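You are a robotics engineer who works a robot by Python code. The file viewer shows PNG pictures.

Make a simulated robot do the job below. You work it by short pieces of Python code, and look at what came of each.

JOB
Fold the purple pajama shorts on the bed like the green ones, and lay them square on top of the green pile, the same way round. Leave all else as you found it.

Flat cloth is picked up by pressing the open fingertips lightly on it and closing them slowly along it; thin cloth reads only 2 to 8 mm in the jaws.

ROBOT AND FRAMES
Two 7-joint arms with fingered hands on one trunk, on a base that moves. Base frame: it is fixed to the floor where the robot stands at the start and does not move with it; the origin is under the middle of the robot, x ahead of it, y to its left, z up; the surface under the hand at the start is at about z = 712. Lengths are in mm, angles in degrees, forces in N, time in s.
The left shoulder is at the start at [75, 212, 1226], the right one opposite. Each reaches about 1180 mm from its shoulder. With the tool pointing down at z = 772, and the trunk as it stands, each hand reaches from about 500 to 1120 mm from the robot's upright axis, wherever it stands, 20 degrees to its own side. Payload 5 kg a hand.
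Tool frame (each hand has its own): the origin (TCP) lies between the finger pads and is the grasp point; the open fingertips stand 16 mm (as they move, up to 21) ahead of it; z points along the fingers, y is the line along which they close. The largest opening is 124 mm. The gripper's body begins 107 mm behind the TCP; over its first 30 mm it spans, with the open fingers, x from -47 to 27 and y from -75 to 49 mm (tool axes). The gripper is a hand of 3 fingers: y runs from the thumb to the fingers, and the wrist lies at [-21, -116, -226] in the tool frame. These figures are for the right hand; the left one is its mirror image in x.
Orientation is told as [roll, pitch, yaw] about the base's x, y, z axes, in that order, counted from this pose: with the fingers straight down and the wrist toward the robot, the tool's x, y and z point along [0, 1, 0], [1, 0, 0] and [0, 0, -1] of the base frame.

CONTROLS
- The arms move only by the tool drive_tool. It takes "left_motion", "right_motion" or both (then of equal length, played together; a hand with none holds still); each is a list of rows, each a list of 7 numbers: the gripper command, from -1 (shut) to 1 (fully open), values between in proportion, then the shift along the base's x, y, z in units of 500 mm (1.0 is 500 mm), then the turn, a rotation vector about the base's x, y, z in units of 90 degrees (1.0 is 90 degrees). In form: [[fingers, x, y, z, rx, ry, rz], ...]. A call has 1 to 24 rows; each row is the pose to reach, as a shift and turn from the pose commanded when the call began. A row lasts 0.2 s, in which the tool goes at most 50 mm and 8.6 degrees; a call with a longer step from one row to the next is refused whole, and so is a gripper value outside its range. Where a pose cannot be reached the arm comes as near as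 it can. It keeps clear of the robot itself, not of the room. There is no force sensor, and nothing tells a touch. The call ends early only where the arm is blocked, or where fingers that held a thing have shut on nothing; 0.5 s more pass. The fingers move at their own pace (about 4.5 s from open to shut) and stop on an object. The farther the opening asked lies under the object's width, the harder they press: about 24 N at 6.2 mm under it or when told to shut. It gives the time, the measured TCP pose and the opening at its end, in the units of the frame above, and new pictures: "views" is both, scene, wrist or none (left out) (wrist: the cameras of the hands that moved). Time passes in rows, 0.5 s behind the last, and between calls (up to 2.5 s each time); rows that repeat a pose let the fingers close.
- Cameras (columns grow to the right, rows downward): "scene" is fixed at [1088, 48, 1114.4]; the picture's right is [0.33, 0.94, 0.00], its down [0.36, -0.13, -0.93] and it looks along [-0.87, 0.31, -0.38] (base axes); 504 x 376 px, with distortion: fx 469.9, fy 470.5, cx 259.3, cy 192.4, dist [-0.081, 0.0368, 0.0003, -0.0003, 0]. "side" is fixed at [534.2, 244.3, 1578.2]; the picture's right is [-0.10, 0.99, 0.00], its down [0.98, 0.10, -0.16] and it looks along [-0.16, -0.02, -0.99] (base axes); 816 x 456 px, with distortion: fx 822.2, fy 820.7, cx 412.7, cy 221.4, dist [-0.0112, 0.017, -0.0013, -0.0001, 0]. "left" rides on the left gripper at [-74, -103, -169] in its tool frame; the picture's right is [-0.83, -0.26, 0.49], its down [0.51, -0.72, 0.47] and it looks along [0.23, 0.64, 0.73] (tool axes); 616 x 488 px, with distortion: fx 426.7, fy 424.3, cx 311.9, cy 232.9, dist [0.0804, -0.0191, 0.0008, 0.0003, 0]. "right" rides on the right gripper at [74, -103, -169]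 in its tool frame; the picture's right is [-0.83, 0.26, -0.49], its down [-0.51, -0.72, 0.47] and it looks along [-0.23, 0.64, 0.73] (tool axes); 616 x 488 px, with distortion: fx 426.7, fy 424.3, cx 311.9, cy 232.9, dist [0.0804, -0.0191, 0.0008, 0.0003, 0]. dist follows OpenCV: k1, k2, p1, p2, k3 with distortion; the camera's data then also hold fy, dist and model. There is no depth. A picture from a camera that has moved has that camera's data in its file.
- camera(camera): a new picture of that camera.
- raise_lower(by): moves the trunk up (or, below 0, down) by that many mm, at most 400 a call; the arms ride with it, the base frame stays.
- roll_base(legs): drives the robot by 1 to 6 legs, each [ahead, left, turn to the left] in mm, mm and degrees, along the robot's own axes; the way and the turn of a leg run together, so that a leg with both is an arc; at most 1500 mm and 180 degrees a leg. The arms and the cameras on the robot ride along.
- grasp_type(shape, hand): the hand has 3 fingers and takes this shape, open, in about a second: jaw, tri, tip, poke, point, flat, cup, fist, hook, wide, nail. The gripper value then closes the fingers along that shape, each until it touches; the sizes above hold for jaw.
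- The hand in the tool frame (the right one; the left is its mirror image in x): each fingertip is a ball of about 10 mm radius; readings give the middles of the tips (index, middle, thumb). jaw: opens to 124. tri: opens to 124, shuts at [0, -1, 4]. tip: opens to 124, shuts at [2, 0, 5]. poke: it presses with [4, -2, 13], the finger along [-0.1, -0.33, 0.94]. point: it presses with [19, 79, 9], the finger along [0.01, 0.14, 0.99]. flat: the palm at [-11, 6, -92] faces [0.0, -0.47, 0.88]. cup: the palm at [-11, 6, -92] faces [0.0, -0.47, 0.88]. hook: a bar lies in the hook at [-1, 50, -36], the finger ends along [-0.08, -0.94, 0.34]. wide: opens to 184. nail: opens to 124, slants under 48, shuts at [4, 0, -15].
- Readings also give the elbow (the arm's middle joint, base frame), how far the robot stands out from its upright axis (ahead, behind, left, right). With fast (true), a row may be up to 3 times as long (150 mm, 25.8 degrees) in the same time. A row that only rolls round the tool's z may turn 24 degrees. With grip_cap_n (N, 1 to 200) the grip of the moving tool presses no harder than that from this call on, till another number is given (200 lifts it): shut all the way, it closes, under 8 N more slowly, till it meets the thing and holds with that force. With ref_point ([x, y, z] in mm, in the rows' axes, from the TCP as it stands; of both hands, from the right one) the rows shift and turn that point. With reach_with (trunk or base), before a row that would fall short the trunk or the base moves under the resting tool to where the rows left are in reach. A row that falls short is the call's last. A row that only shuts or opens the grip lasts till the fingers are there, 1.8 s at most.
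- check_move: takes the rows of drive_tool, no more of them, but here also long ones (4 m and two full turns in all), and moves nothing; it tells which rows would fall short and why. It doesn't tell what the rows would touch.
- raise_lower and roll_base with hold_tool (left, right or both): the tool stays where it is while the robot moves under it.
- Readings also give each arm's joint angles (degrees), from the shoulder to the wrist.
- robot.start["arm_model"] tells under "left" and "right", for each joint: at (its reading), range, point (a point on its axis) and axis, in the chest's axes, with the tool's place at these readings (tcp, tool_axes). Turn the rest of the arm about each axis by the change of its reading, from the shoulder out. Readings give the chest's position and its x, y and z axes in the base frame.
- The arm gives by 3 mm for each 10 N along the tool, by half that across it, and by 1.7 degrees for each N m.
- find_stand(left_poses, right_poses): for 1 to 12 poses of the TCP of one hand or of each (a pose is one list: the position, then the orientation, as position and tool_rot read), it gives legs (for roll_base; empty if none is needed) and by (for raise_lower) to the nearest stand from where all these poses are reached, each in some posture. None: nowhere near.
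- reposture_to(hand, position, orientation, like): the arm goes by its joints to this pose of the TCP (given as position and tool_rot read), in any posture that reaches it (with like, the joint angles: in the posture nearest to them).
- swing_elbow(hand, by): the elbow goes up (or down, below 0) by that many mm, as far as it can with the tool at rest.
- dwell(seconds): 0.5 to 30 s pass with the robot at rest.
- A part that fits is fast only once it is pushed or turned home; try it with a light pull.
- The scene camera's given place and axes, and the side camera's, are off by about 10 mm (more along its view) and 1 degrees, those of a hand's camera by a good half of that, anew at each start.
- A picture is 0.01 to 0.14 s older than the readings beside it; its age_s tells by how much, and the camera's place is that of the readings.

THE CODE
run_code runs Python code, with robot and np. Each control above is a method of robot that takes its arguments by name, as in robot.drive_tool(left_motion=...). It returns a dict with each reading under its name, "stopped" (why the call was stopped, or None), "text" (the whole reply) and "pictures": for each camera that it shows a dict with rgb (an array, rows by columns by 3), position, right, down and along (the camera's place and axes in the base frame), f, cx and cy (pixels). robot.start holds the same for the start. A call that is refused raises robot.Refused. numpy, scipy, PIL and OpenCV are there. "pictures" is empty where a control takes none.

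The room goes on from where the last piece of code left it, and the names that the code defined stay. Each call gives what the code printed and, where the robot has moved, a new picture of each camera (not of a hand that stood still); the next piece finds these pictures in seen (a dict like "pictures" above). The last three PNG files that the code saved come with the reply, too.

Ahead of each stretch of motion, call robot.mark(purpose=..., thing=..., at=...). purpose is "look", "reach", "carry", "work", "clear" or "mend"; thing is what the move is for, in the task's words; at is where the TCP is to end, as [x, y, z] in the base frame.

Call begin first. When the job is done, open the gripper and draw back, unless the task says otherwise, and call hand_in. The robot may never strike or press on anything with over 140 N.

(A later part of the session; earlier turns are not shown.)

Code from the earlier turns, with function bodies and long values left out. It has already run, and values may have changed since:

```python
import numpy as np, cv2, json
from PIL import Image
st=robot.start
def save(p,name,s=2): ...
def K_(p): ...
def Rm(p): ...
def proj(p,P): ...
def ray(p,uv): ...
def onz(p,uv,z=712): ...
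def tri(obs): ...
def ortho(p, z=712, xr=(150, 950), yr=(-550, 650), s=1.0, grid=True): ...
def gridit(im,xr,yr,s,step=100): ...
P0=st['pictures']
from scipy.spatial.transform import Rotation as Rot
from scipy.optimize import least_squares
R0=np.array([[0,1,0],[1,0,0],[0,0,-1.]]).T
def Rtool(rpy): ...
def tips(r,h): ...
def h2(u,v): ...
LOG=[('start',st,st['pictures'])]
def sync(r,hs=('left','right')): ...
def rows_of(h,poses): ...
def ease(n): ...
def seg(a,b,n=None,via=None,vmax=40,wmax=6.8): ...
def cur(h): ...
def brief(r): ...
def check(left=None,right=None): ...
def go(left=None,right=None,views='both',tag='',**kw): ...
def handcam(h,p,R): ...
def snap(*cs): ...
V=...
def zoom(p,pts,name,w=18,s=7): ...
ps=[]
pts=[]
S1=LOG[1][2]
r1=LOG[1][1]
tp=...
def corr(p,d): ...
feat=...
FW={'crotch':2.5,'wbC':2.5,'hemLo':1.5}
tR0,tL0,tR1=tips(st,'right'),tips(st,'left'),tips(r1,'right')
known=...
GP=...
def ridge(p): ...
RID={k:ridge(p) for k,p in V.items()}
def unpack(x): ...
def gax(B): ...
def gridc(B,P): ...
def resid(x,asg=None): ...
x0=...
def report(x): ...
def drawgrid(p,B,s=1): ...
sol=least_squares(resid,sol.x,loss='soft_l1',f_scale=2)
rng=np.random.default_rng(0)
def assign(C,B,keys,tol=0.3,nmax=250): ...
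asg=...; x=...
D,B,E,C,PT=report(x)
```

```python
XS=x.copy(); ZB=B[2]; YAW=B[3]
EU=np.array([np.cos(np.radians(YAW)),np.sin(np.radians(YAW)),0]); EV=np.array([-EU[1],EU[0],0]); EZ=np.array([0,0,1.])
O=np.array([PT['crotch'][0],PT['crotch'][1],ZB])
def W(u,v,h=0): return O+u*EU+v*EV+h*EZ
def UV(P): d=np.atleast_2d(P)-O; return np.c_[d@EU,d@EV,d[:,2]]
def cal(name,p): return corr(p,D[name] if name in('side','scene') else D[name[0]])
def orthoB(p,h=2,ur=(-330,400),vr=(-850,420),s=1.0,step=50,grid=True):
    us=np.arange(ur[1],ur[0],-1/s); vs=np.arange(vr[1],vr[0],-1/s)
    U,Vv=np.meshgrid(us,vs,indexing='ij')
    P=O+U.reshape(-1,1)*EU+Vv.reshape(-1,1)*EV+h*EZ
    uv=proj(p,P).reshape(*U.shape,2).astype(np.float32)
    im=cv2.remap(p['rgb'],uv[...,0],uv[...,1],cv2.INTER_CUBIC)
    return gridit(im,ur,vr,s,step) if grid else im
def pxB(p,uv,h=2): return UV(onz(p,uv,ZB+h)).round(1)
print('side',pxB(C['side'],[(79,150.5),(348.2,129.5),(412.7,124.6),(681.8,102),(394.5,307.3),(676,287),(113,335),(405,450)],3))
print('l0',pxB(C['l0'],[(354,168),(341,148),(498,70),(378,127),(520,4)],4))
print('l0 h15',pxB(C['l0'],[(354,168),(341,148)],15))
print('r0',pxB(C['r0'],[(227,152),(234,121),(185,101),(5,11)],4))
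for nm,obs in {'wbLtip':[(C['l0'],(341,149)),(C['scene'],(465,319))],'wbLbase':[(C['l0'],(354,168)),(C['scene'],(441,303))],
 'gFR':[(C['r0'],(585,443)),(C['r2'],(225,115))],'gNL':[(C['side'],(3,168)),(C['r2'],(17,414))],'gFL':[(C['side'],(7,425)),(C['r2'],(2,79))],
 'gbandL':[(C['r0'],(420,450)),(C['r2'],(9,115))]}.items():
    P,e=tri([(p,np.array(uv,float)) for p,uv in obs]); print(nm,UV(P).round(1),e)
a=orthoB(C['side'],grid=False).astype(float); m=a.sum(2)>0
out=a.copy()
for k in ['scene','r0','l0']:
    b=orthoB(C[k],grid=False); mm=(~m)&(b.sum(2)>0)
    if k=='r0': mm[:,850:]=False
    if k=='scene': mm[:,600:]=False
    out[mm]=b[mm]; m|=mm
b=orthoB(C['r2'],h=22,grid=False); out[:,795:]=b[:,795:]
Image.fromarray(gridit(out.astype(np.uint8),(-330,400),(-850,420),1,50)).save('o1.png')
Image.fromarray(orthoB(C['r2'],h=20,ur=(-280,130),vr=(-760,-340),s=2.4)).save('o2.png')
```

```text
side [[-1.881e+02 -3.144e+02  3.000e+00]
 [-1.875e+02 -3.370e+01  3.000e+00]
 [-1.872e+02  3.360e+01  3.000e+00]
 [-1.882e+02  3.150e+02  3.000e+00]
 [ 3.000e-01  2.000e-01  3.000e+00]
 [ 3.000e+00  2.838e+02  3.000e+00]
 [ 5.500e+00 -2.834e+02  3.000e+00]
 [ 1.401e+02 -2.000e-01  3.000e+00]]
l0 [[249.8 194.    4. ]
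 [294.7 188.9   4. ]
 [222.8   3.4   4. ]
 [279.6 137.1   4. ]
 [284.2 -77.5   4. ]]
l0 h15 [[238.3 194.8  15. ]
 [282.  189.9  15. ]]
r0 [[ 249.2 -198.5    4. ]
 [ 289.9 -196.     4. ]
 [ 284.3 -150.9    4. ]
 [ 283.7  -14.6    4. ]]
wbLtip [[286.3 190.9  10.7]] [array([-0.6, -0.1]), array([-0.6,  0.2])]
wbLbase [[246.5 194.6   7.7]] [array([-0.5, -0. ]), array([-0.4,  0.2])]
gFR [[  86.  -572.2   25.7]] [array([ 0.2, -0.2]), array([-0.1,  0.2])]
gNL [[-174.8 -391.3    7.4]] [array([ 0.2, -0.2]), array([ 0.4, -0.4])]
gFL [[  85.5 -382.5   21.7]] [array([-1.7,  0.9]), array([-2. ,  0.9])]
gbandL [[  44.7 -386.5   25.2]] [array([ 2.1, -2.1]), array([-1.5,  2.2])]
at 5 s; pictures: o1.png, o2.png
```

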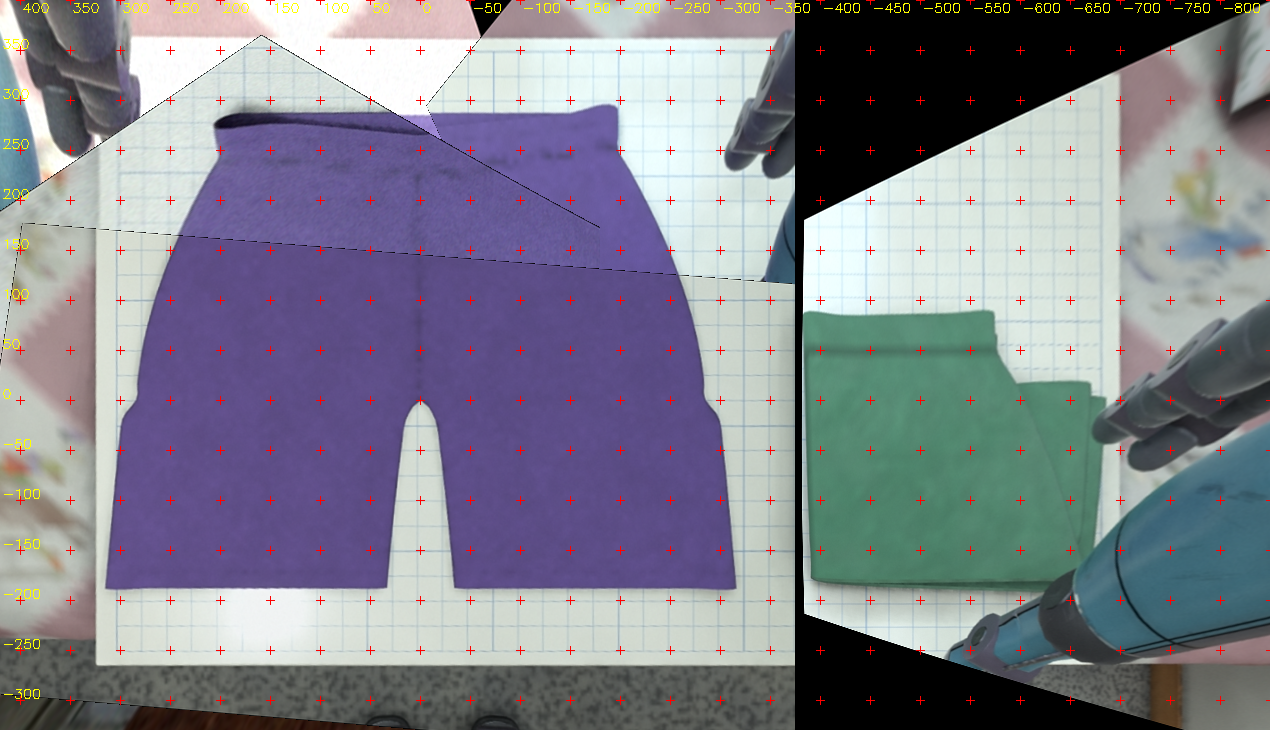

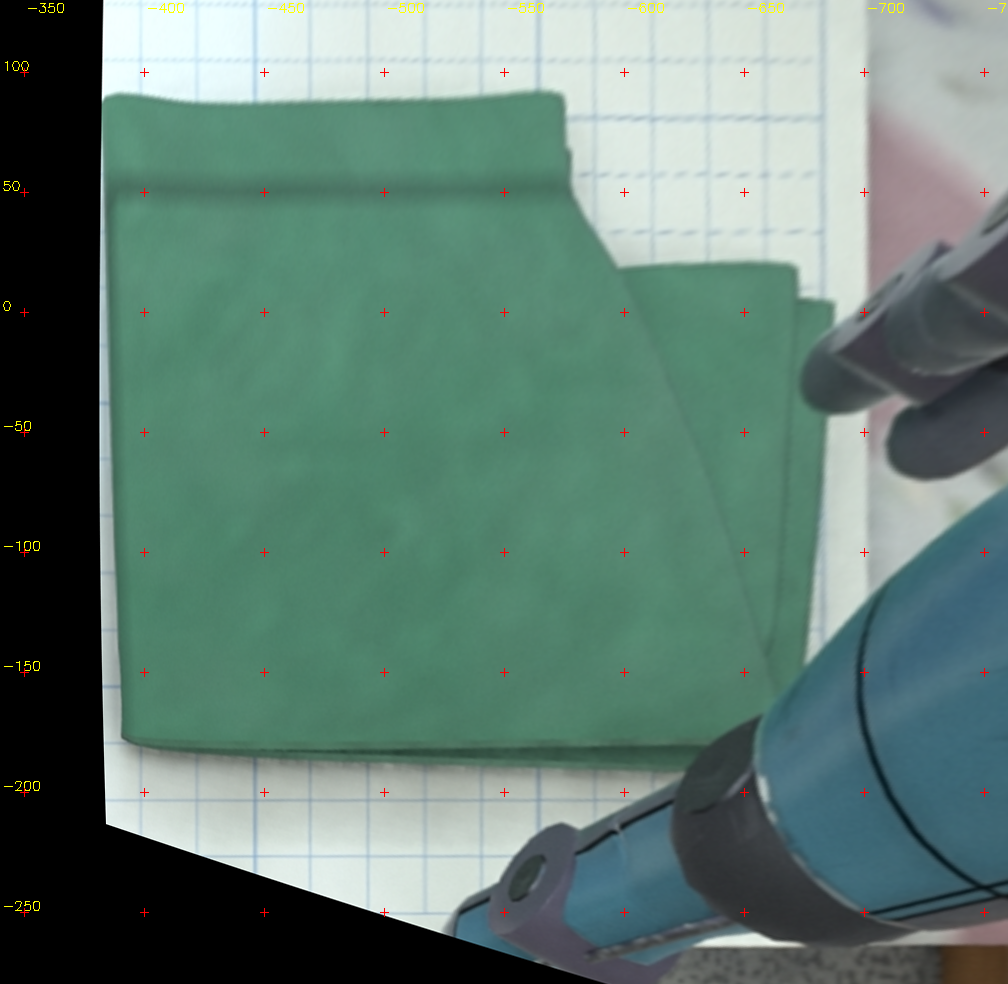

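```python
def RB(yaw=0,roll=0,pitch=0):
    return Rot.from_rotvec(EU*roll,degrees=True).as_matrix()@Rot.from_rotvec(EV*pitch,degrees=True).as_matrix()@Rtool([0,0,YAW+yaw])
print(UV([-240.2,17.7,0]))
def arc(u,v0,yaw,tilt,g=-1,angs=(0,30,60,90,120,150,172),k=0.9):
    return [(W(u,v0*np.cos(np.radians(a)),18+k*v0*np.sin(np.radians(a))),RB(yaw,tilt*max(0,(a-60)/112)),g) for a in angs]
import re
def chk(left=None,right=None,full=False):
    kw={}
    if left: kw['left_motion']=rows_of('left',left)
    if right: kw['right_motion']=rows_of('right',right)
    t=robot.check_move(**kw)['text']
    print('\n'.join(l[:420] for l in t.split('\n') if 'fingertips' not in l))
for yl,yr,tl,tr in [(-90,60,0,0),(-70,50,25,25),(-45,45,20,20),(0,0,20,20)]:
    Lp=[(W(-165,295,100),RB(yl),0)]+arc(-165,295,yl,tl); Rp=[(W(262,175,100),RB(yr),0)]+arc(262,175,yr,tr)
    print('X',yl,yr,tl,tr); chk(Lp,Rp)
for yl,yr,tl,tr in [(-45,90,0,0),(0,60,20,20)]:
    Rp=[(W(-165,295,100),RB(yr),0)]+arc(-165,295,yr,tr); Lp=[(W(262,175,100),RB(yl),0)]+arc(262,175,yl,tl)
    print('Y',yl,yr,tl,tr); chk(Lp,Rp)
```

```text
[[-750.73599407  -54.81935773 -729.90783725]]
X -90 60 0 0
right hand would fall short: row 1, 2, 3, 4, 5, 8 (row 1: the arm is stretched; short by 52.0 mm and 6.0 degrees; the last pose is in reach with the trunk moved by -50.0 mm; with reach_with the robot looks for a place from which the rows are in reach)
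X -70 50 25 25
left hand would fall short: row 8 (row 8: the arm would meet the other arm; short by 76.0 mm and 3.0 degrees; another posture of the arm reaches the last pose; with reach_with the robot looks for a place from which the rows are in reach)
right hand would fall short: row 1, 2, 3, 4, 8 (row 1: the arm is stretched; short by 38.0 mm and 4.0 degrees; the last pose is in reach with the trunk moved by -50.0 mm; with reach_with the robot looks for a place from which the rows are in reach)
X -45 45 20 20
left hand would fall short: row 8 (row 8: the arm would meet the other arm; short by 30.0 mm and 1.0 degrees; another posture of the arm reaches the last pose; with reach_with the robot looks for a place from which the rows are in reach)
right hand would fall short: row 1, 2, 3, 4 (row 1: the arm is stretched; short by 33.0 mm and 3.0 degrees; another posture of the arm reaches the last pose; with reach_with the robot looks for a place from which the rows are in reach)
X 0 0 20 20
left hand would fall short: row 7, 8 (row 7: the arm would meet the other arm; short by 67.0 mm and 3.0 degrees; another posture of the arm reaches the last pose; with reach_with the robot looks for a place from which the rows are in reach)
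right hand would fall short: row 1, 2, 3 (row 1: the arm is stretched; short by 20.0 mm and 1.0 degrees; another posture of the arm reaches the last pose; with reach_with the robot looks for a place from which the rows are in reach)
Y -45 90 0 0
left hand would fall short: row 8 (row 8: the arm is stretched; short by 15.0 mm and 0.0 degrees; the last pose is in reach with the trunk moved by -50.0 mm; with reach_with the robot looks for a place from which the rows are in reach)
Y 0 60 20 20
left hand would fall short: row 8 (row 8: the arm is stretched; short by 28.0 mm and 1.0 degrees; the last pose is in reach with the trunk moved by -50.0 mm; with reach_with the robot looks for a place from which the rows are in reach)
at 5 s; pictures: scene, side
```

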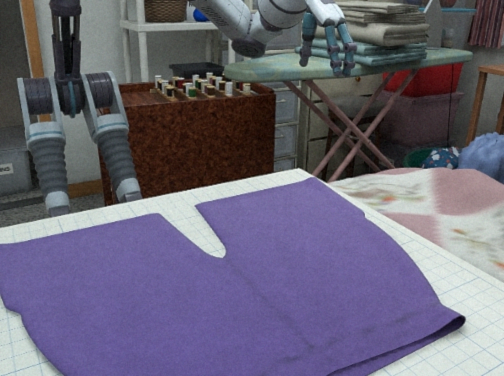

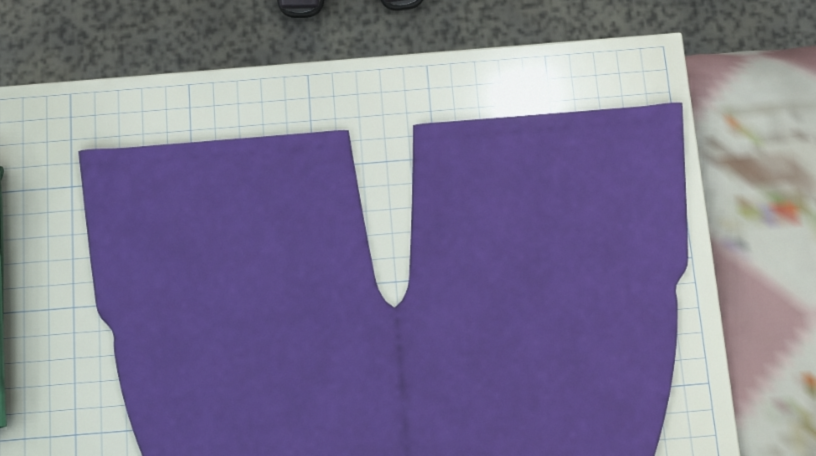

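```python
def rpy(R): return Rot.from_matrix(R@R0.T).as_euler('xyz',degrees=True)
def pl(ps): return [list(map(float,p))+list(map(float,rpy(R))) for p,R,g in ps]
for yl,yr,tl,tr in [(-90,90,25,25),(-75,85,25,25),(-90,90,0,0),(45,90,20,20),(0,90,20,20)]:
    Rp=[(W(-165,295,100),RB(yr),0)]+arc(-165,295,yr,tr); Lp=[(W(262,175,100),RB(yl),0)]+arc(262,175,yl,tl)
    print('Y',yl,yr,tl,tr); chk(Lp,Rp); print(robot.find_stand(left_poses=pl(Lp),right_poses=pl(Rp))['text'])
```

```text
Y -90 90 25 25
left hand would fall short: row 1, 2, 3, 4, 5, 6, 7, 8 (row 1: the arm is stretched; short by 52.0 mm and 7.0 degrees; no clear posture reaches the last pose from here; it does with the base 100.0 mm ahead and 0.0 to the left and the trunk moved by -300.0; with reach_with the robot looks for a place from which the rows are in reach)
legs: [[225.0, 0.0, 0.0], [0.0, 0.0, -15.0]]
by: -100.0
Y -75 85 25 25
left hand would fall short: row 1, 2, 3, 4, 5, 6, 7, 8 (row 1: the arm is stretched; short by 26.0 mm and 3.0 degrees; the last pose is in reach with the trunk moved by -300.0 mm; with reach_with the robot looks for a place from which the rows are in reach)
right hand would fall short: row 4 (row 4: the arm would meet the other arm; short by 33.0 mm and 0.0 degrees; another posture of the arm reaches the last pose; with reach_with the robot looks for a place from which the rows are in reach)
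legs: [[225.0, 0.0, 0.0], [0.0, 0.0, -15.0]]
by: 0.0
Y -90 90 0 0
left hand would fall short: row 1, 2, 3, 4, 5, 6, 7, 8 (row 1: the arm is stretched; short by 52.0 mm and 7.0 degrees; the last pose is in reach with the trunk moved by -300.0 mm; with reach_with the robot looks for a place from which the rows are in reach)
legs: [[225.0, 0.0, 0.0], [0.0, 0.0, -15.0]]
by: 0.0
Y 45 90 20 20
left hand would fall short: row 1, 7, 8 (row 1: the arm would meet the other arm; short by 59.0 mm and 4.0 degrees; the last pose is in reach with the trunk moved by -250.0 mm; with reach_with the robot looks for a place from which the rows are in reach)
right hand would fall short: row 1 (row 1: the arm would meet the other arm; short by 73.0 mm and 11.0 degrees; another posture of the arm reaches the last pose; with reach_with the robot looks for a place from which the rows are in reach)
legs: [[150.0, -150.0, 0.0]]
by: -100.0
Y 0 90 20 20
left hand would fall short: row 8 (row 8: the arm is stretched; short by 28.0 mm and 1.0 degrees; the last pose is in reach with the trunk moved by -50.0 mm; with reach_with the robot looks for a place from which the rows are in reach)
legs: [[150.0, -75.0, 0.0]]
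by: -100.0
at 5 s; pictures: scene, side
```

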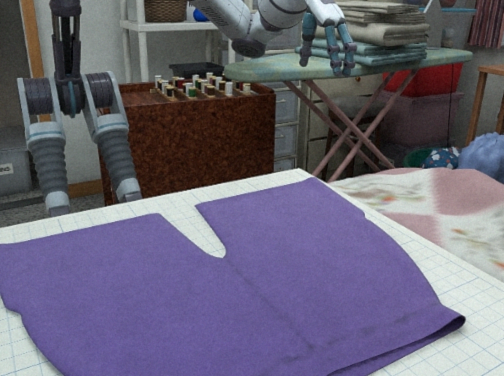

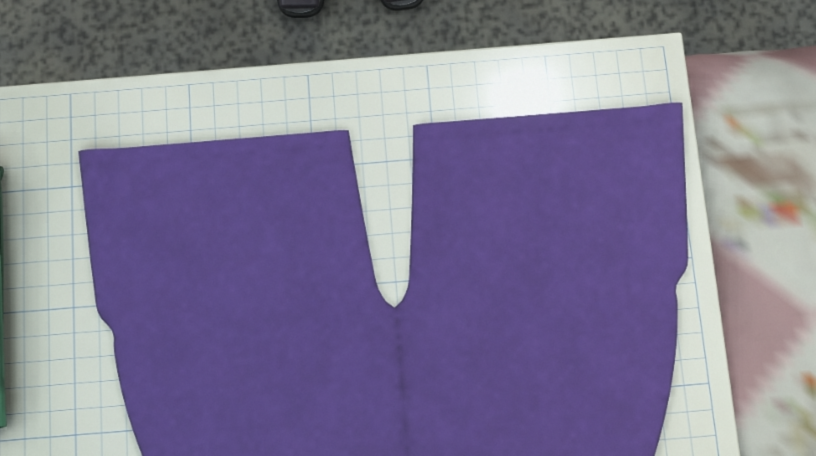

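```python
BASE=np.array(LOG[-1][1]['robot x, y, heading'])
def asif(ps,ahead,left,turn):
    h=np.radians(BASE[2]); b0=np.array([BASE[0],BASE[1],0]); b1=b0+np.array([ahead*np.cos(h)-left*np.sin(h),ahead*np.sin(h)+left*np.cos(h),0])
    Rz=Rot.from_euler('z',-turn,degrees=True).as_matrix()
    return [(b0+Rz@(np.array(p)-b1),Rz@R,g) for p,R,g in ps]
def chks(left=None,right=None):
    kw={}
    if left: kw['left_motion']=rows_of('left',left)
    if right: kw['right_motion']=rows_of('right',right)
    t=robot.check_move(**kw)['text']
    return ' | '.join(l.split('degrees')[0] for l in t.split('\n') if 'fingertips' not in l)
for yl,yr,tl,tr in [(-90,90,30,30),(-80,90,30,30)]:
  Rp=[(W(-165,295,100),RB(yr),0)]+arc(-165,295,yr,tr); Lp=[(W(262,175,100),RB(yl),0)]+arc(262,175,yl,tl)
  for s in [(100,0,0),(140,0,0),(180,0,0),(140,60,0),(140,60,-10),(180,60,-10),(140,0,-10),(180,0,-15),(140,120,-15),(140,-60,0)]:
    print(yl,s,chks(asif(Lp,*s),asif(Rp,*s)))
```

```text
-90 (100, 0, 0) left hand would fall short: row 8 (row 8: the arm is stretched; short by 47.0 mm and 5.0 
-90 (140, 0, 0) every row is in reach
-90 (180, 0, 0) right hand would fall short: row 1 (row 1: joint 4 at its end (1 is at the shoulder); short by 630.0 mm and 96.0 
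-90 (140, 60, 0) left hand would fall short: row 8 (row 8: joint 2 at its end (1 is at the shoulder); short by 17.0 mm and 2.0 
-90 (140, 60, -10) right hand would fall short: row 1 (row 1: joint 4 at its end (1 is at the shoulder); short by 654.0 mm and 106.0 
-90 (180, 60, -10) right hand would fall short: row 1, 2, 3, 4, 5 (row 1: joint 4 at its end (1 is at the shoulder); short by 680.0 mm and 109.0 
-90 (140, 0, -10) right hand would fall short: row 1 (row 1: joint 4 at its end (1 is at the shoulder); short by 718.0 mm and 108.0 
-90 (180, 0, -15) right hand would fall short: row 1, 2, 3, 4, 5, 6 (row 1: joint 4 at its end (1 is at the shoulder); short by 789.0 mm and 118.0 
-90 (140, 120, -15) right hand would fall short: row 1 (row 1: joint 4 at its end (1 is at the shoulder); short by 640.0 mm and 110.0 
-90 (140, -60, 0) every row is in reach
-80 (100, 0, 0) left hand would fall short: row 8 (row 8: the arm is stretched; short by 4.0 mm and 0.0 
-80 (140, 0, 0) every row is in reach
-80 (180, 0, 0) right hand would fall short: row 1 (row 1: joint 4 at its end (1 is at the shoulder); short by 630.0 mm and 96.0 
-80 (140, 60, 0) every row is in reach
-80 (140, 60, -10) right hand would fall short: row 1 (row 1: joint 4 at its end (1 is at the shoulder); short by 654.0 mm and 106.0 
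-80 (180, 60, -10) right hand would fall short: row 1, 2, 3, 4, 5 (row 1: joint 4 at its end (1 is at the shoulder); short by 680.0 mm and 109.0 
-80 (140, 0, -10) right hand would fall short: row 1 (row 1: joint 4 at its end (1 is at the shoulder); short by 718.0 mm and 108.0 
-80 (180, 0, -15) right hand would fall short: row 1, 2, 3, 4, 5, 6 (row 1: joint 4 at its end (1 is at the shoulder); short by 789.0 mm and 118.0 
-80 (140, 120, -15) right hand would fall short: row 1 (row 1: joint 4 at its end (1 is at the shoulder); short by 640.0 mm and 110.0 
-80 (140, -60, 0) every row is in reach
at 5 s; pictures: scene, side
```

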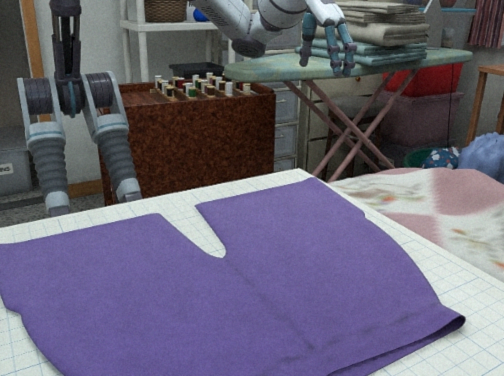

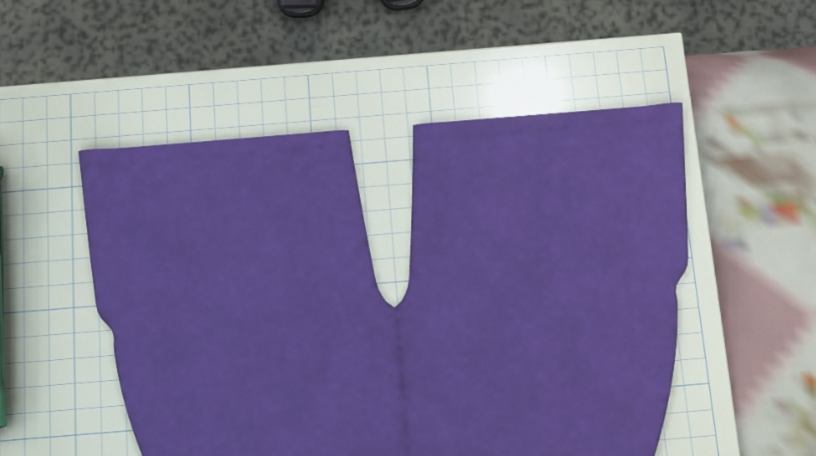

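```python
yl,yr,tl,tr=-85,90,35,35
Rp=[(W(-40,-100,170),RB(30),0),(W(-165,295,100),RB(yr),0)]+arc(-165,295,yr,tr)+[(W(-165,-340,40),RB(yr,tr),0),(W(-140,-360,120),RB(70,20),0)]
Lp=[(W(50,330,170),RB(-40),0),(W(262,175,100),RB(yl),0)]+arc(262,175,yl,tl)+[(W(262,-225,35),RB(yl,tl),0),(W(230,-230,120),RB(-60,20),0)]
for s in [(140,-30,0),(140,-60,0),(150,-60,0),(150,-90,0),(130,-90,0)]:
    print(s,chks(asif(Lp,*s),asif(Rp,*s)))
```

```text
(140, -30, 0) every row is in reach
(140, -60, 0) every row is in reach
(150, -60, 0) every row is in reach
(150, -90, 0) left hand would fall short: row 7, 8, 9, 10, 11 (row 7: joint 1, 2 at its end (1 is at the shoulder); short by 82.0 mm and 9.0 
(130, -90, 0) left hand would fall short: row 3, 6, 7, 8, 9, 10, 11 (row 3: joint 1, 2 at its end (1 is at the shoulder); short by 7.0 mm and 0.0
at 5 s; pictures: scene, side
```

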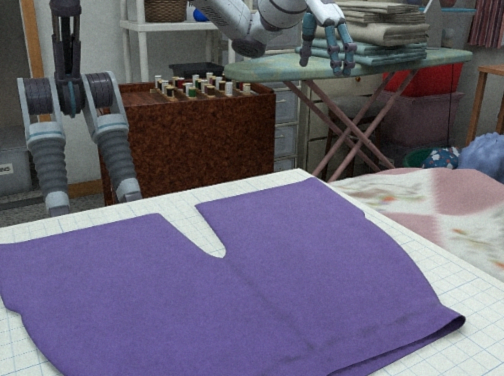

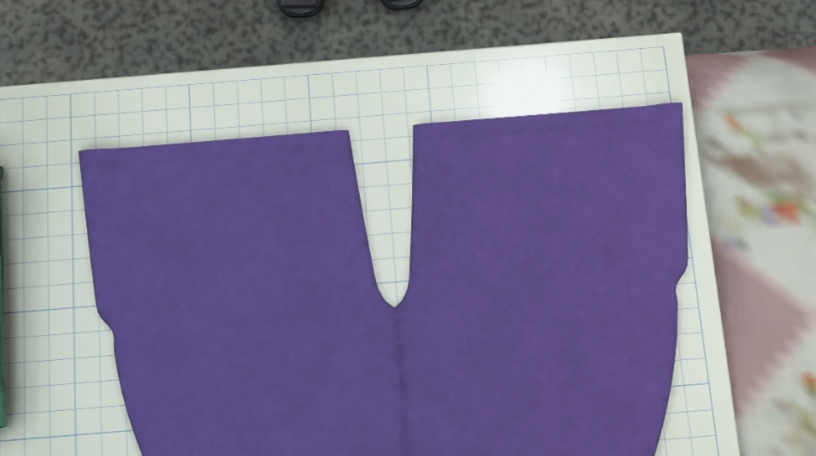

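```python
robot.mark(purpose="reach",thing="purple pajama shorts",at=[538,-334,915])
r=robot.roll_base(legs=[[140,-35,0]]); sync(r); brief(r); BASE=np.array(r['robot x, y, heading'])
pics=snap('side','scene','left','right'); LOG.append(('rolled2',r,pics))
def gw(w): return w/62-1
preL=(W(260,172,52),RB(-85),gw(42)); preR=(W(-168,286,52),RB(90),gw(42))
Lp=seg(cur('left'),preL,n=22,via=W(150,330,200)); Rp=seg(cur('right'),preR,n=22,via=W(-20,0,190))
print(UV([cur('left')[0],cur('right')[0]]))
chk(Lp,Rp)
Image.fromarray(orthoB(cal('right',pics['right']),h=22,ur=(-280,130),vr=(-760,-340),s=2.4)).save('o2.png')
```

```text
t 7.0 stopped None
left [220.0, 555.7, 941.0] [-0.3, 0.4, 10.2] w 123.8 cmd [220.  555.7 941. ] q [-7.7, 46.4, 50.7, 141.7, 62.0, -83.7, 13.9] el [-289.9, 562.1, 961.0]
right [535.4, -334.5, 914.5] [0.0, 0.2, -25.1] w 123.8 cmd [ 535.4 -334.5  914.5] q [64.6, 87.3, -48.0, 132.8, 43.3, -78.8, 86.7] el [144.1, -645.8, 1200.1]
base [-98.1, 9.8, 10.3] chest [-42.4, 19.5, 1235.4]
[[-198.13465362  387.74114495  211.09216275]
 [ -54.58286136 -545.70734476  184.59216275]]
every row is in reach
at 7 s; pictures: scene, right, left, side, o2.png
```

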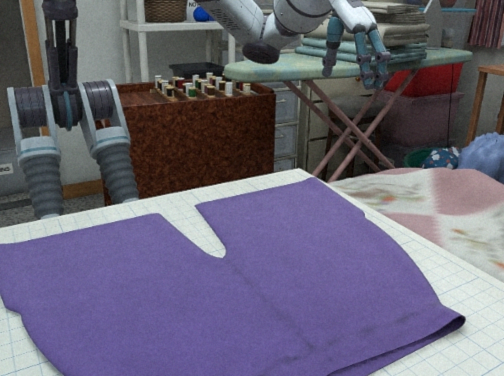

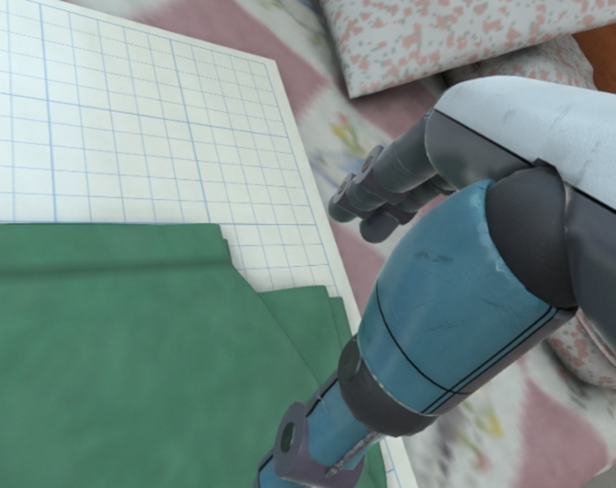

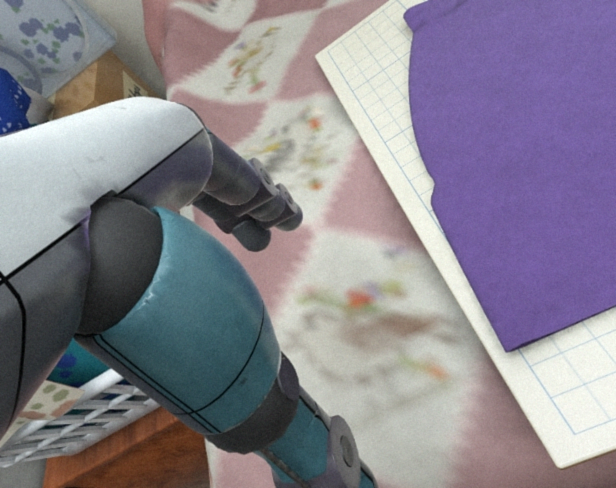

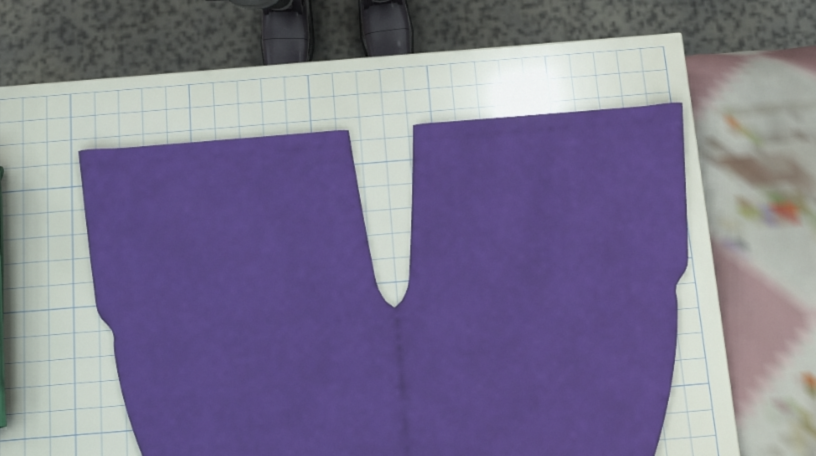

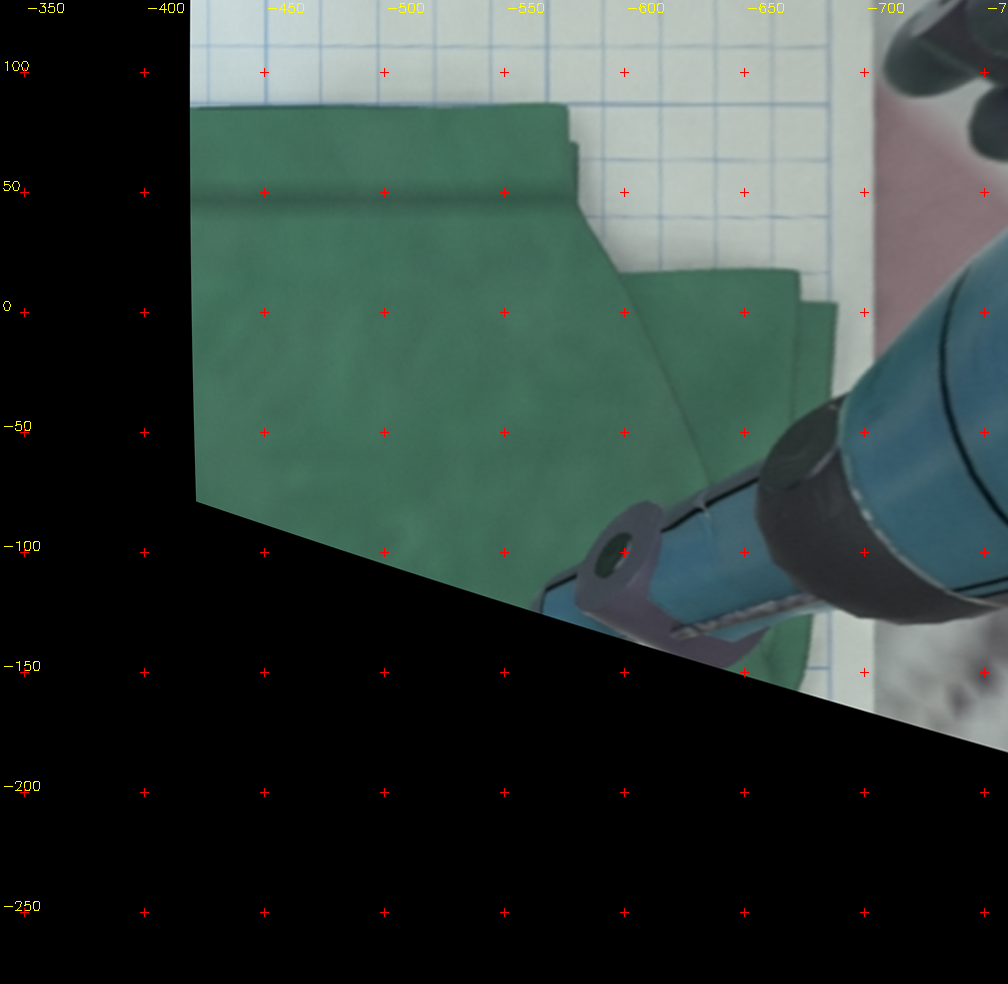

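```python
def steps(h,ps):
    a=[cur(h)]+ps
    return round(max(np.linalg.norm(a[i+1][0]-a[i][0]) for i in range(len(ps))),1), round(max(np.degrees(Rot.from_matrix(a[i+1][1]@a[i][1].T).magnitude()) for i in range(len(ps))),1)
Lp=seg(cur('left'),preL,n=24,via=W(60,300,200)); Rp=seg(cur('right'),preR,n=24,via=W(-30,-110,190))
print(steps('left',Lp),steps('right',Rp)); t=chks(Lp,Rp); print(t)
if 'every row' in t:
    robot.mark(purpose="reach",thing="purple pajama shorts, left edge",at=list(preR[0]))
    r=go(Lp,Rp,tag='pre1'); r['pictures'].update(snap('side'))
    print(r['left_fingertips'],r['right_fingertips'])
```

```text
(np.float64(27.6), np.float64(4.4)) (np.float64(44.2), np.float64(6.5))
every row is in reach
t 12.5 stopped None
left [709.6, 429.2, 782.7] [0.0, 0.0, -74.2] w 42.5 cmd [710.4 429.3 781.9] q [82.1, 28.4, -36.0, 53.6, 80.7, -86.1, -76.3] el [257.9, 502.0, 995.0]
right [267.2, 461.2, 782.9] [-0.1, 0.3, 100.9] w 42.5 cmd [268.6 461.4 781.9] q [82.5, -0.2, -83.8, 99.1, 52.8, -63.7, 3.7] el [389.1, -78.9, 948.9]
base [-98.0, 9.7, 10.3] chest [-44.1, 19.8, 1235.3]
[[-8.9, 30.3, 5.4], [14.9, 30.9, 4.9], [-0.2, -30.1, 2.6]] [[8.8, 31.6, 4.9], [-14.9, 31.5, 4.1], [-0.3, -31.9, 4.1]]
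at 13 s; pictures: scene, right, left, side
```

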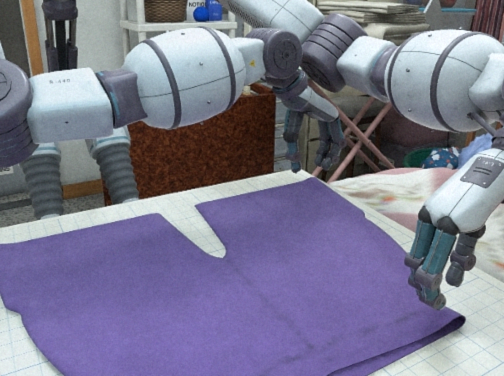

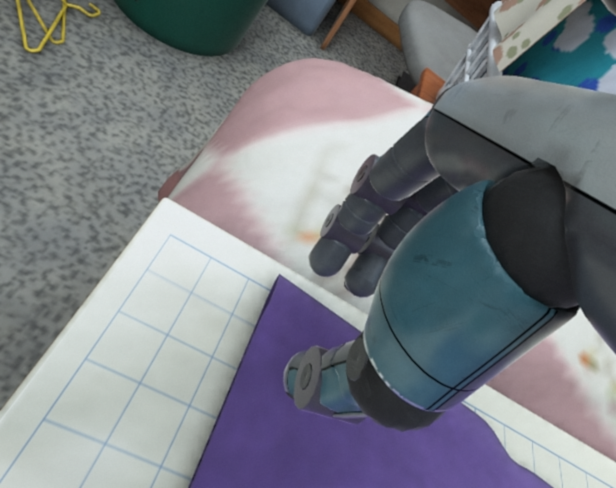

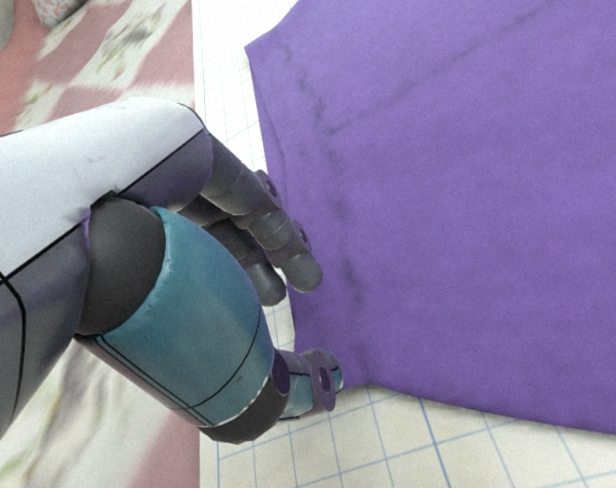

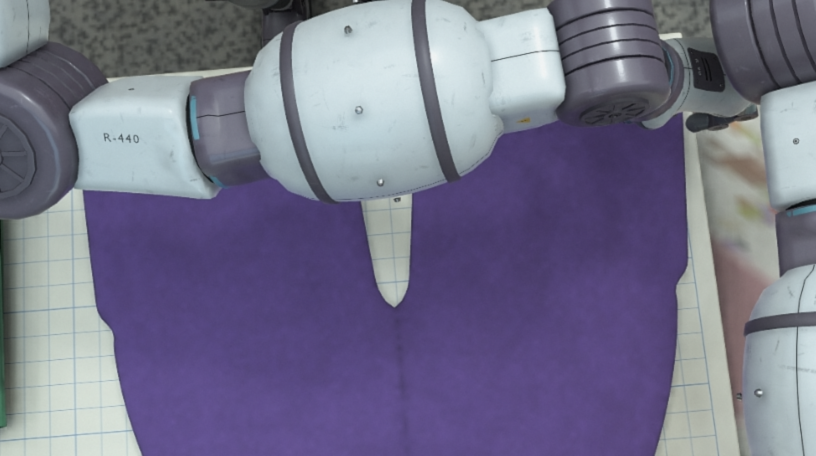

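```python
from scipy.spatial import cKDTree
def fitgrid(name,p,verbose=True,sig=(3,3,3,.4,.4,.4)):
    p0=cal(name,p); uvs=ridge(p); d=np.zeros(6)
    for tol in (.4,.3,.15):
        RID['tmp']=uvs; a=assign({'tmp':corr(p0,d)},B,['tmp'],tol,400)
        if 'tmp' not in a: print('no grid'); return p0
        uv,ax,n=a['tmp']
        def f(d):
            gc=gridc(B,onz(corr(p0,d),uv,B[2])); return np.r_[(gc[np.arange(len(n)),ax]-n)*25/0.7,d/np.array(sig)]
        d=least_squares(f,d,loss='soft_l1').x
    if verbose: print(name,'n',len(n),'d',d.round(2),'med',np.median(np.abs(f(d)[:-6])*.7).round(2))
    return corr(p0,d)
def truetips(r,h,q=None):
    p=r['pictures'][h]; p0=cal(h,p); q=q or fitgrid(h,p)
    T=tips(r,h); Tt=q['position']+((T-p0['position'])@Rm(p0).T)@Rm(q)
    print(h,'told',UV(T).round(1).tolist(),'\n   true',UV(Tt).round(1).tolist()); return q,Tt
qL,TL=truetips(r,'left'); qR,TR=truetips(r,'right')
sc=cal('scene',r['pictures']['scene'])
ps=[];pts=[]
for q,T in((qL,TL),(qR,TR)):
    for t in T: ps+= [q]; pts+=[proj(q,t)[0]]
    for t in T: ps+= [sc]; pts+=[proj(sc,t)[0]]
zoom(ps,pts,'z1.png',w=24,s=5)
print('hem corner',pxB(qR,[(279,274)],5),'wb',pxB(qL,[(368,385),(335,393)],8))
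Image.fromarray(np.hstack([orthoB(qL,h=5,ur=(150,350),vr=(60,280),s=2.5),orthoB(qR,h=5,ur=(-270,-70),vr=(160,380),s=2.5)])).save('o1.png')
```

```text
left n 400 d [ 2.66  0.12 -0.16  0.35 -0.03 -0.14] med 0.19
left told [[253.0, 141.0, 47.4], [276.8, 142.5, 47.9], [256.4, 202.0, 50.2]] 
   true [[251.3, 142.8, 45.5], [275.0, 144.4, 46.1], [254.6, 203.8, 48.7]]
right n 400 d [-1.6   4.85 -2.33  0.23  0.32 -0.  ] med 0.13
right told [[-178.3, 317.6, 47.9], [-154.6, 317.6, 48.8], [-169.0, 254.2, 49.1]] 
   true [[-178.2, 311.3, 45.5], [-154.5, 311.2, 46.2], [-169.0, 247.8, 47.0]]
hem corner [[-186.6  314.3    5. ]] wb [[247.  197.6   8. ]
 [266.  195.5   8. ]]
at 13 s; pictures: z1.png, o1.png
```

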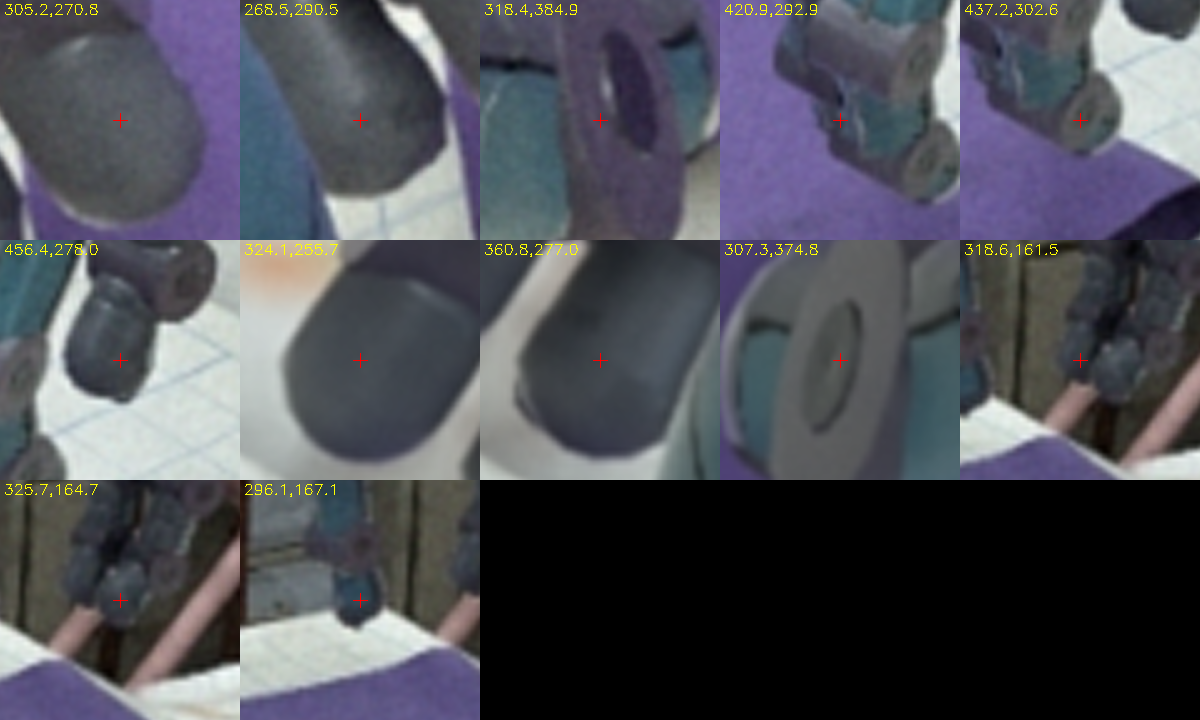

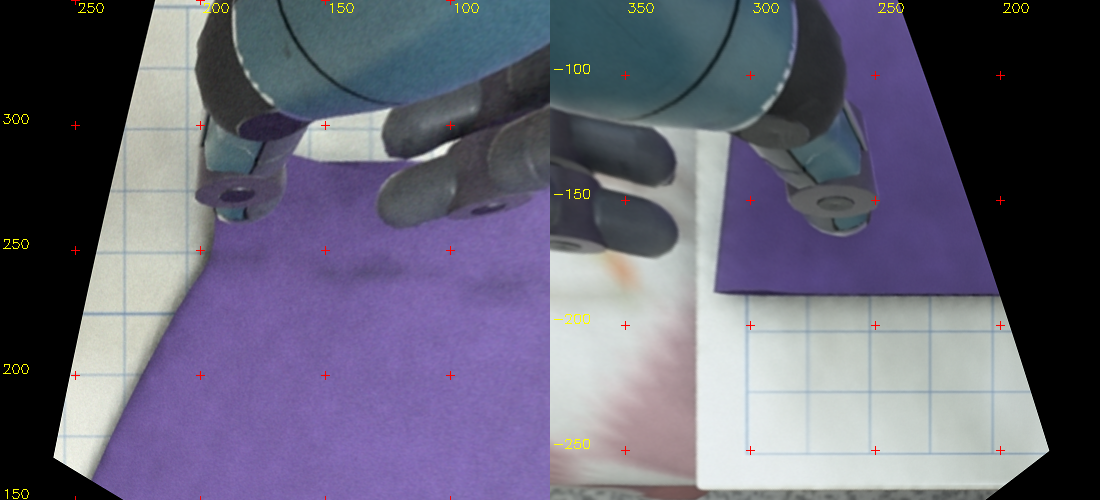

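```python
gL=(W(262,175,52-36.5),RB(-85,-3),gw(42)); gR=(W(-168,293,52-36.5),RB(90),gw(42))
robot.mark(purpose="reach",thing="purple pajama shorts, left edge",at=list(gR[0]))
r=go(seg(cur('left'),gL,n=5),seg(cur('right'),gR,n=5),tag='down1')
print(r['left_fingertips'],r['right_fingertips'])
qL,TL=truetips(r,'left'); qR,TR=truetips(r,'right')
```

```text
t 14.0 stopped None
left [711.0, 432.8, 746.2] [-0.2, -2.9, -74.2] w 42.5 cmd [711.8 432.7 745.4] q [81.2, 26.8, -34.6, 47.9, 82.0, -84.4, -81.9] el [261.1, 491.2, 986.2]
right [266.1, 468.3, 747.0] [0.0, 0.2, 100.8] w 43.2 cmd [267.3 468.3 745.4] q [80.3, -0.7, -85.2, 95.8, 51.3, -61.1, 2.0] el [377.2, -76.9, 934.1]
base [-98.0, 9.7, 10.3] chest [-44.2, 19.6, 1235.4]
[[-8.4, 31.9, 5.4], [14.9, 30.9, 4.9], [0.1, -32.1, 4.1]] [[8.8, 31.6, 4.9], [-14.9, 31.5, 4.1], [-0.7, -32.1, 3.8]]
left n 400 d [ 1.28 -0.05 -2.2   0.27 -0.22 -0.02] med 0.13
left told [[255.7, 142.5, 12.5], [278.8, 145.6, 12.9], [258.6, 207.0, 10.6]] 
   true [[253.6, 145.1, 12.5], [276.8, 148.2, 12.8], [256.5, 209.6, 10.9]]
right n 400 d [-2.73  5.19 -2.89 -0.02  0.12 -0.06] med 0.08
right told [[-178.0, 324.8, 12.1], [-154.3, 324.8, 12.9], [-168.5, 261.2, 13.4]] 
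   true [[-178.7, 318.5, 10.1], [-155.0, 318.4, 10.9], [-169.1, 254.8, 11.5]]
at 14 s; pictures: scene, right, left, side
```

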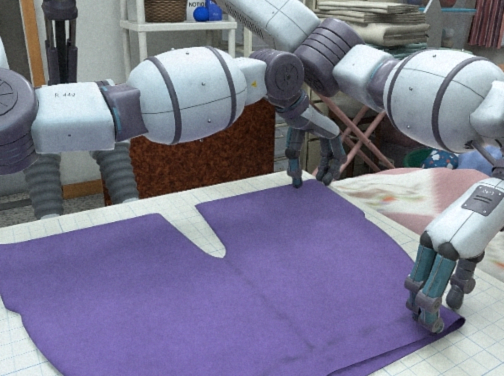

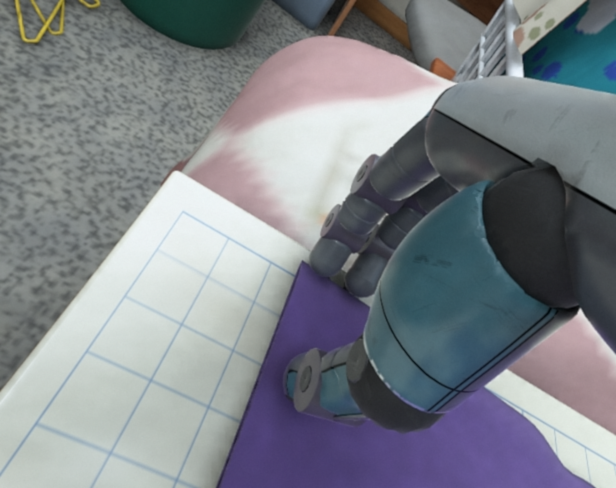

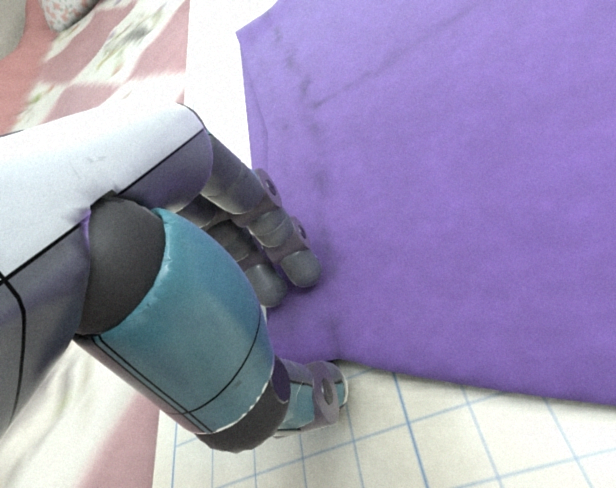

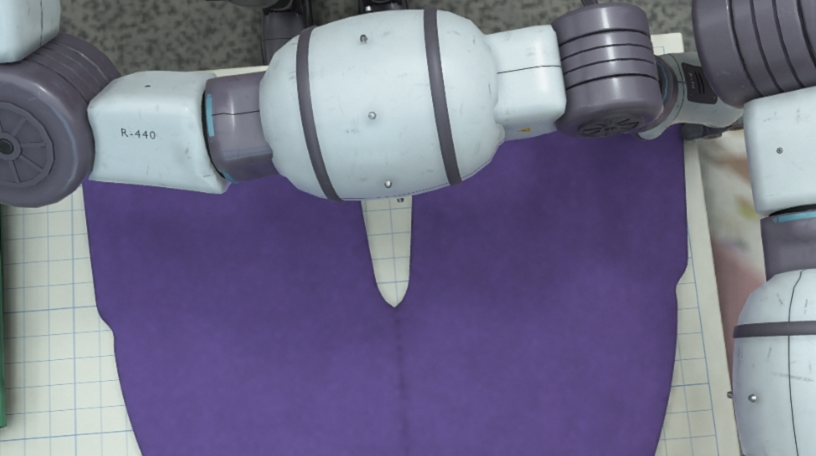

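```python
def closing(h,dz,w0,n=12,hold=2):
    p,R,g=cur(h); q=p+np.array([0,0,dz])
    return [(q,R,gw(w0))]+[(q,R,gw(w0*(1-(i+1)/n))) for i in range(n)]+[(q,R,-1)]*hold
robot.mark(purpose="reach",thing="purple pajama shorts, left edge",at=list(gR[0]))
r=go(closing('left',-2.8,42),closing('right',-1.5,42),tag='close1')
print(r['left_fingertips'],r['right_fingertips'])
def crop(p,box,s): 
    return np.array(Image.fromarray(p['rgb']).crop(box).resize(((box[2]-box[0])*s,(box[3]-box[1])*s),Image.BICUBIC))
Image.fromarray(np.hstack([crop(r['pictures']['left'],(200,220,420,440),3),crop(r['pictures']['right'],(210,220,430,440),3)])).save('c1.png')
Image.fromarray(crop(r['pictures']['scene'],(260,130,504,376),4)).save('c2.png')
```

```text
t 18.8 stopped None
left [710.5, 432.3, 745.6] [-0.4, -3.3, -74.2] w 6.5 cmd [711.8 432.7 742.6] q [81.2, 26.6, -34.4, 47.3, 82.3, -84.6, -82.2] el [262.1, 489.9, 985.9]
right [265.8, 468.0, 747.0] [-0.1, 0.1, 100.8] w 6.5 cmd [267.3 468.3 743.9] q [80.3, -0.7, -85.2, 95.9, 51.2, -61.0, 1.9] el [376.0, -76.7, 934.0]
base [-98.0, 9.7, 10.3] chest [-44.8, 18.9, 1235.1]
[[-8.4, 12.5, 5.4], [15.2, 10.8, 4.2], [-1.7, -6.6, 1.8]] [[7.7, 13.6, 3.7], [-15.2, 11.1, 4.2], [1.6, -7.2, 0.6]]
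at 19 s; pictures: scene, right, left, side, c1.png, c2.png
```

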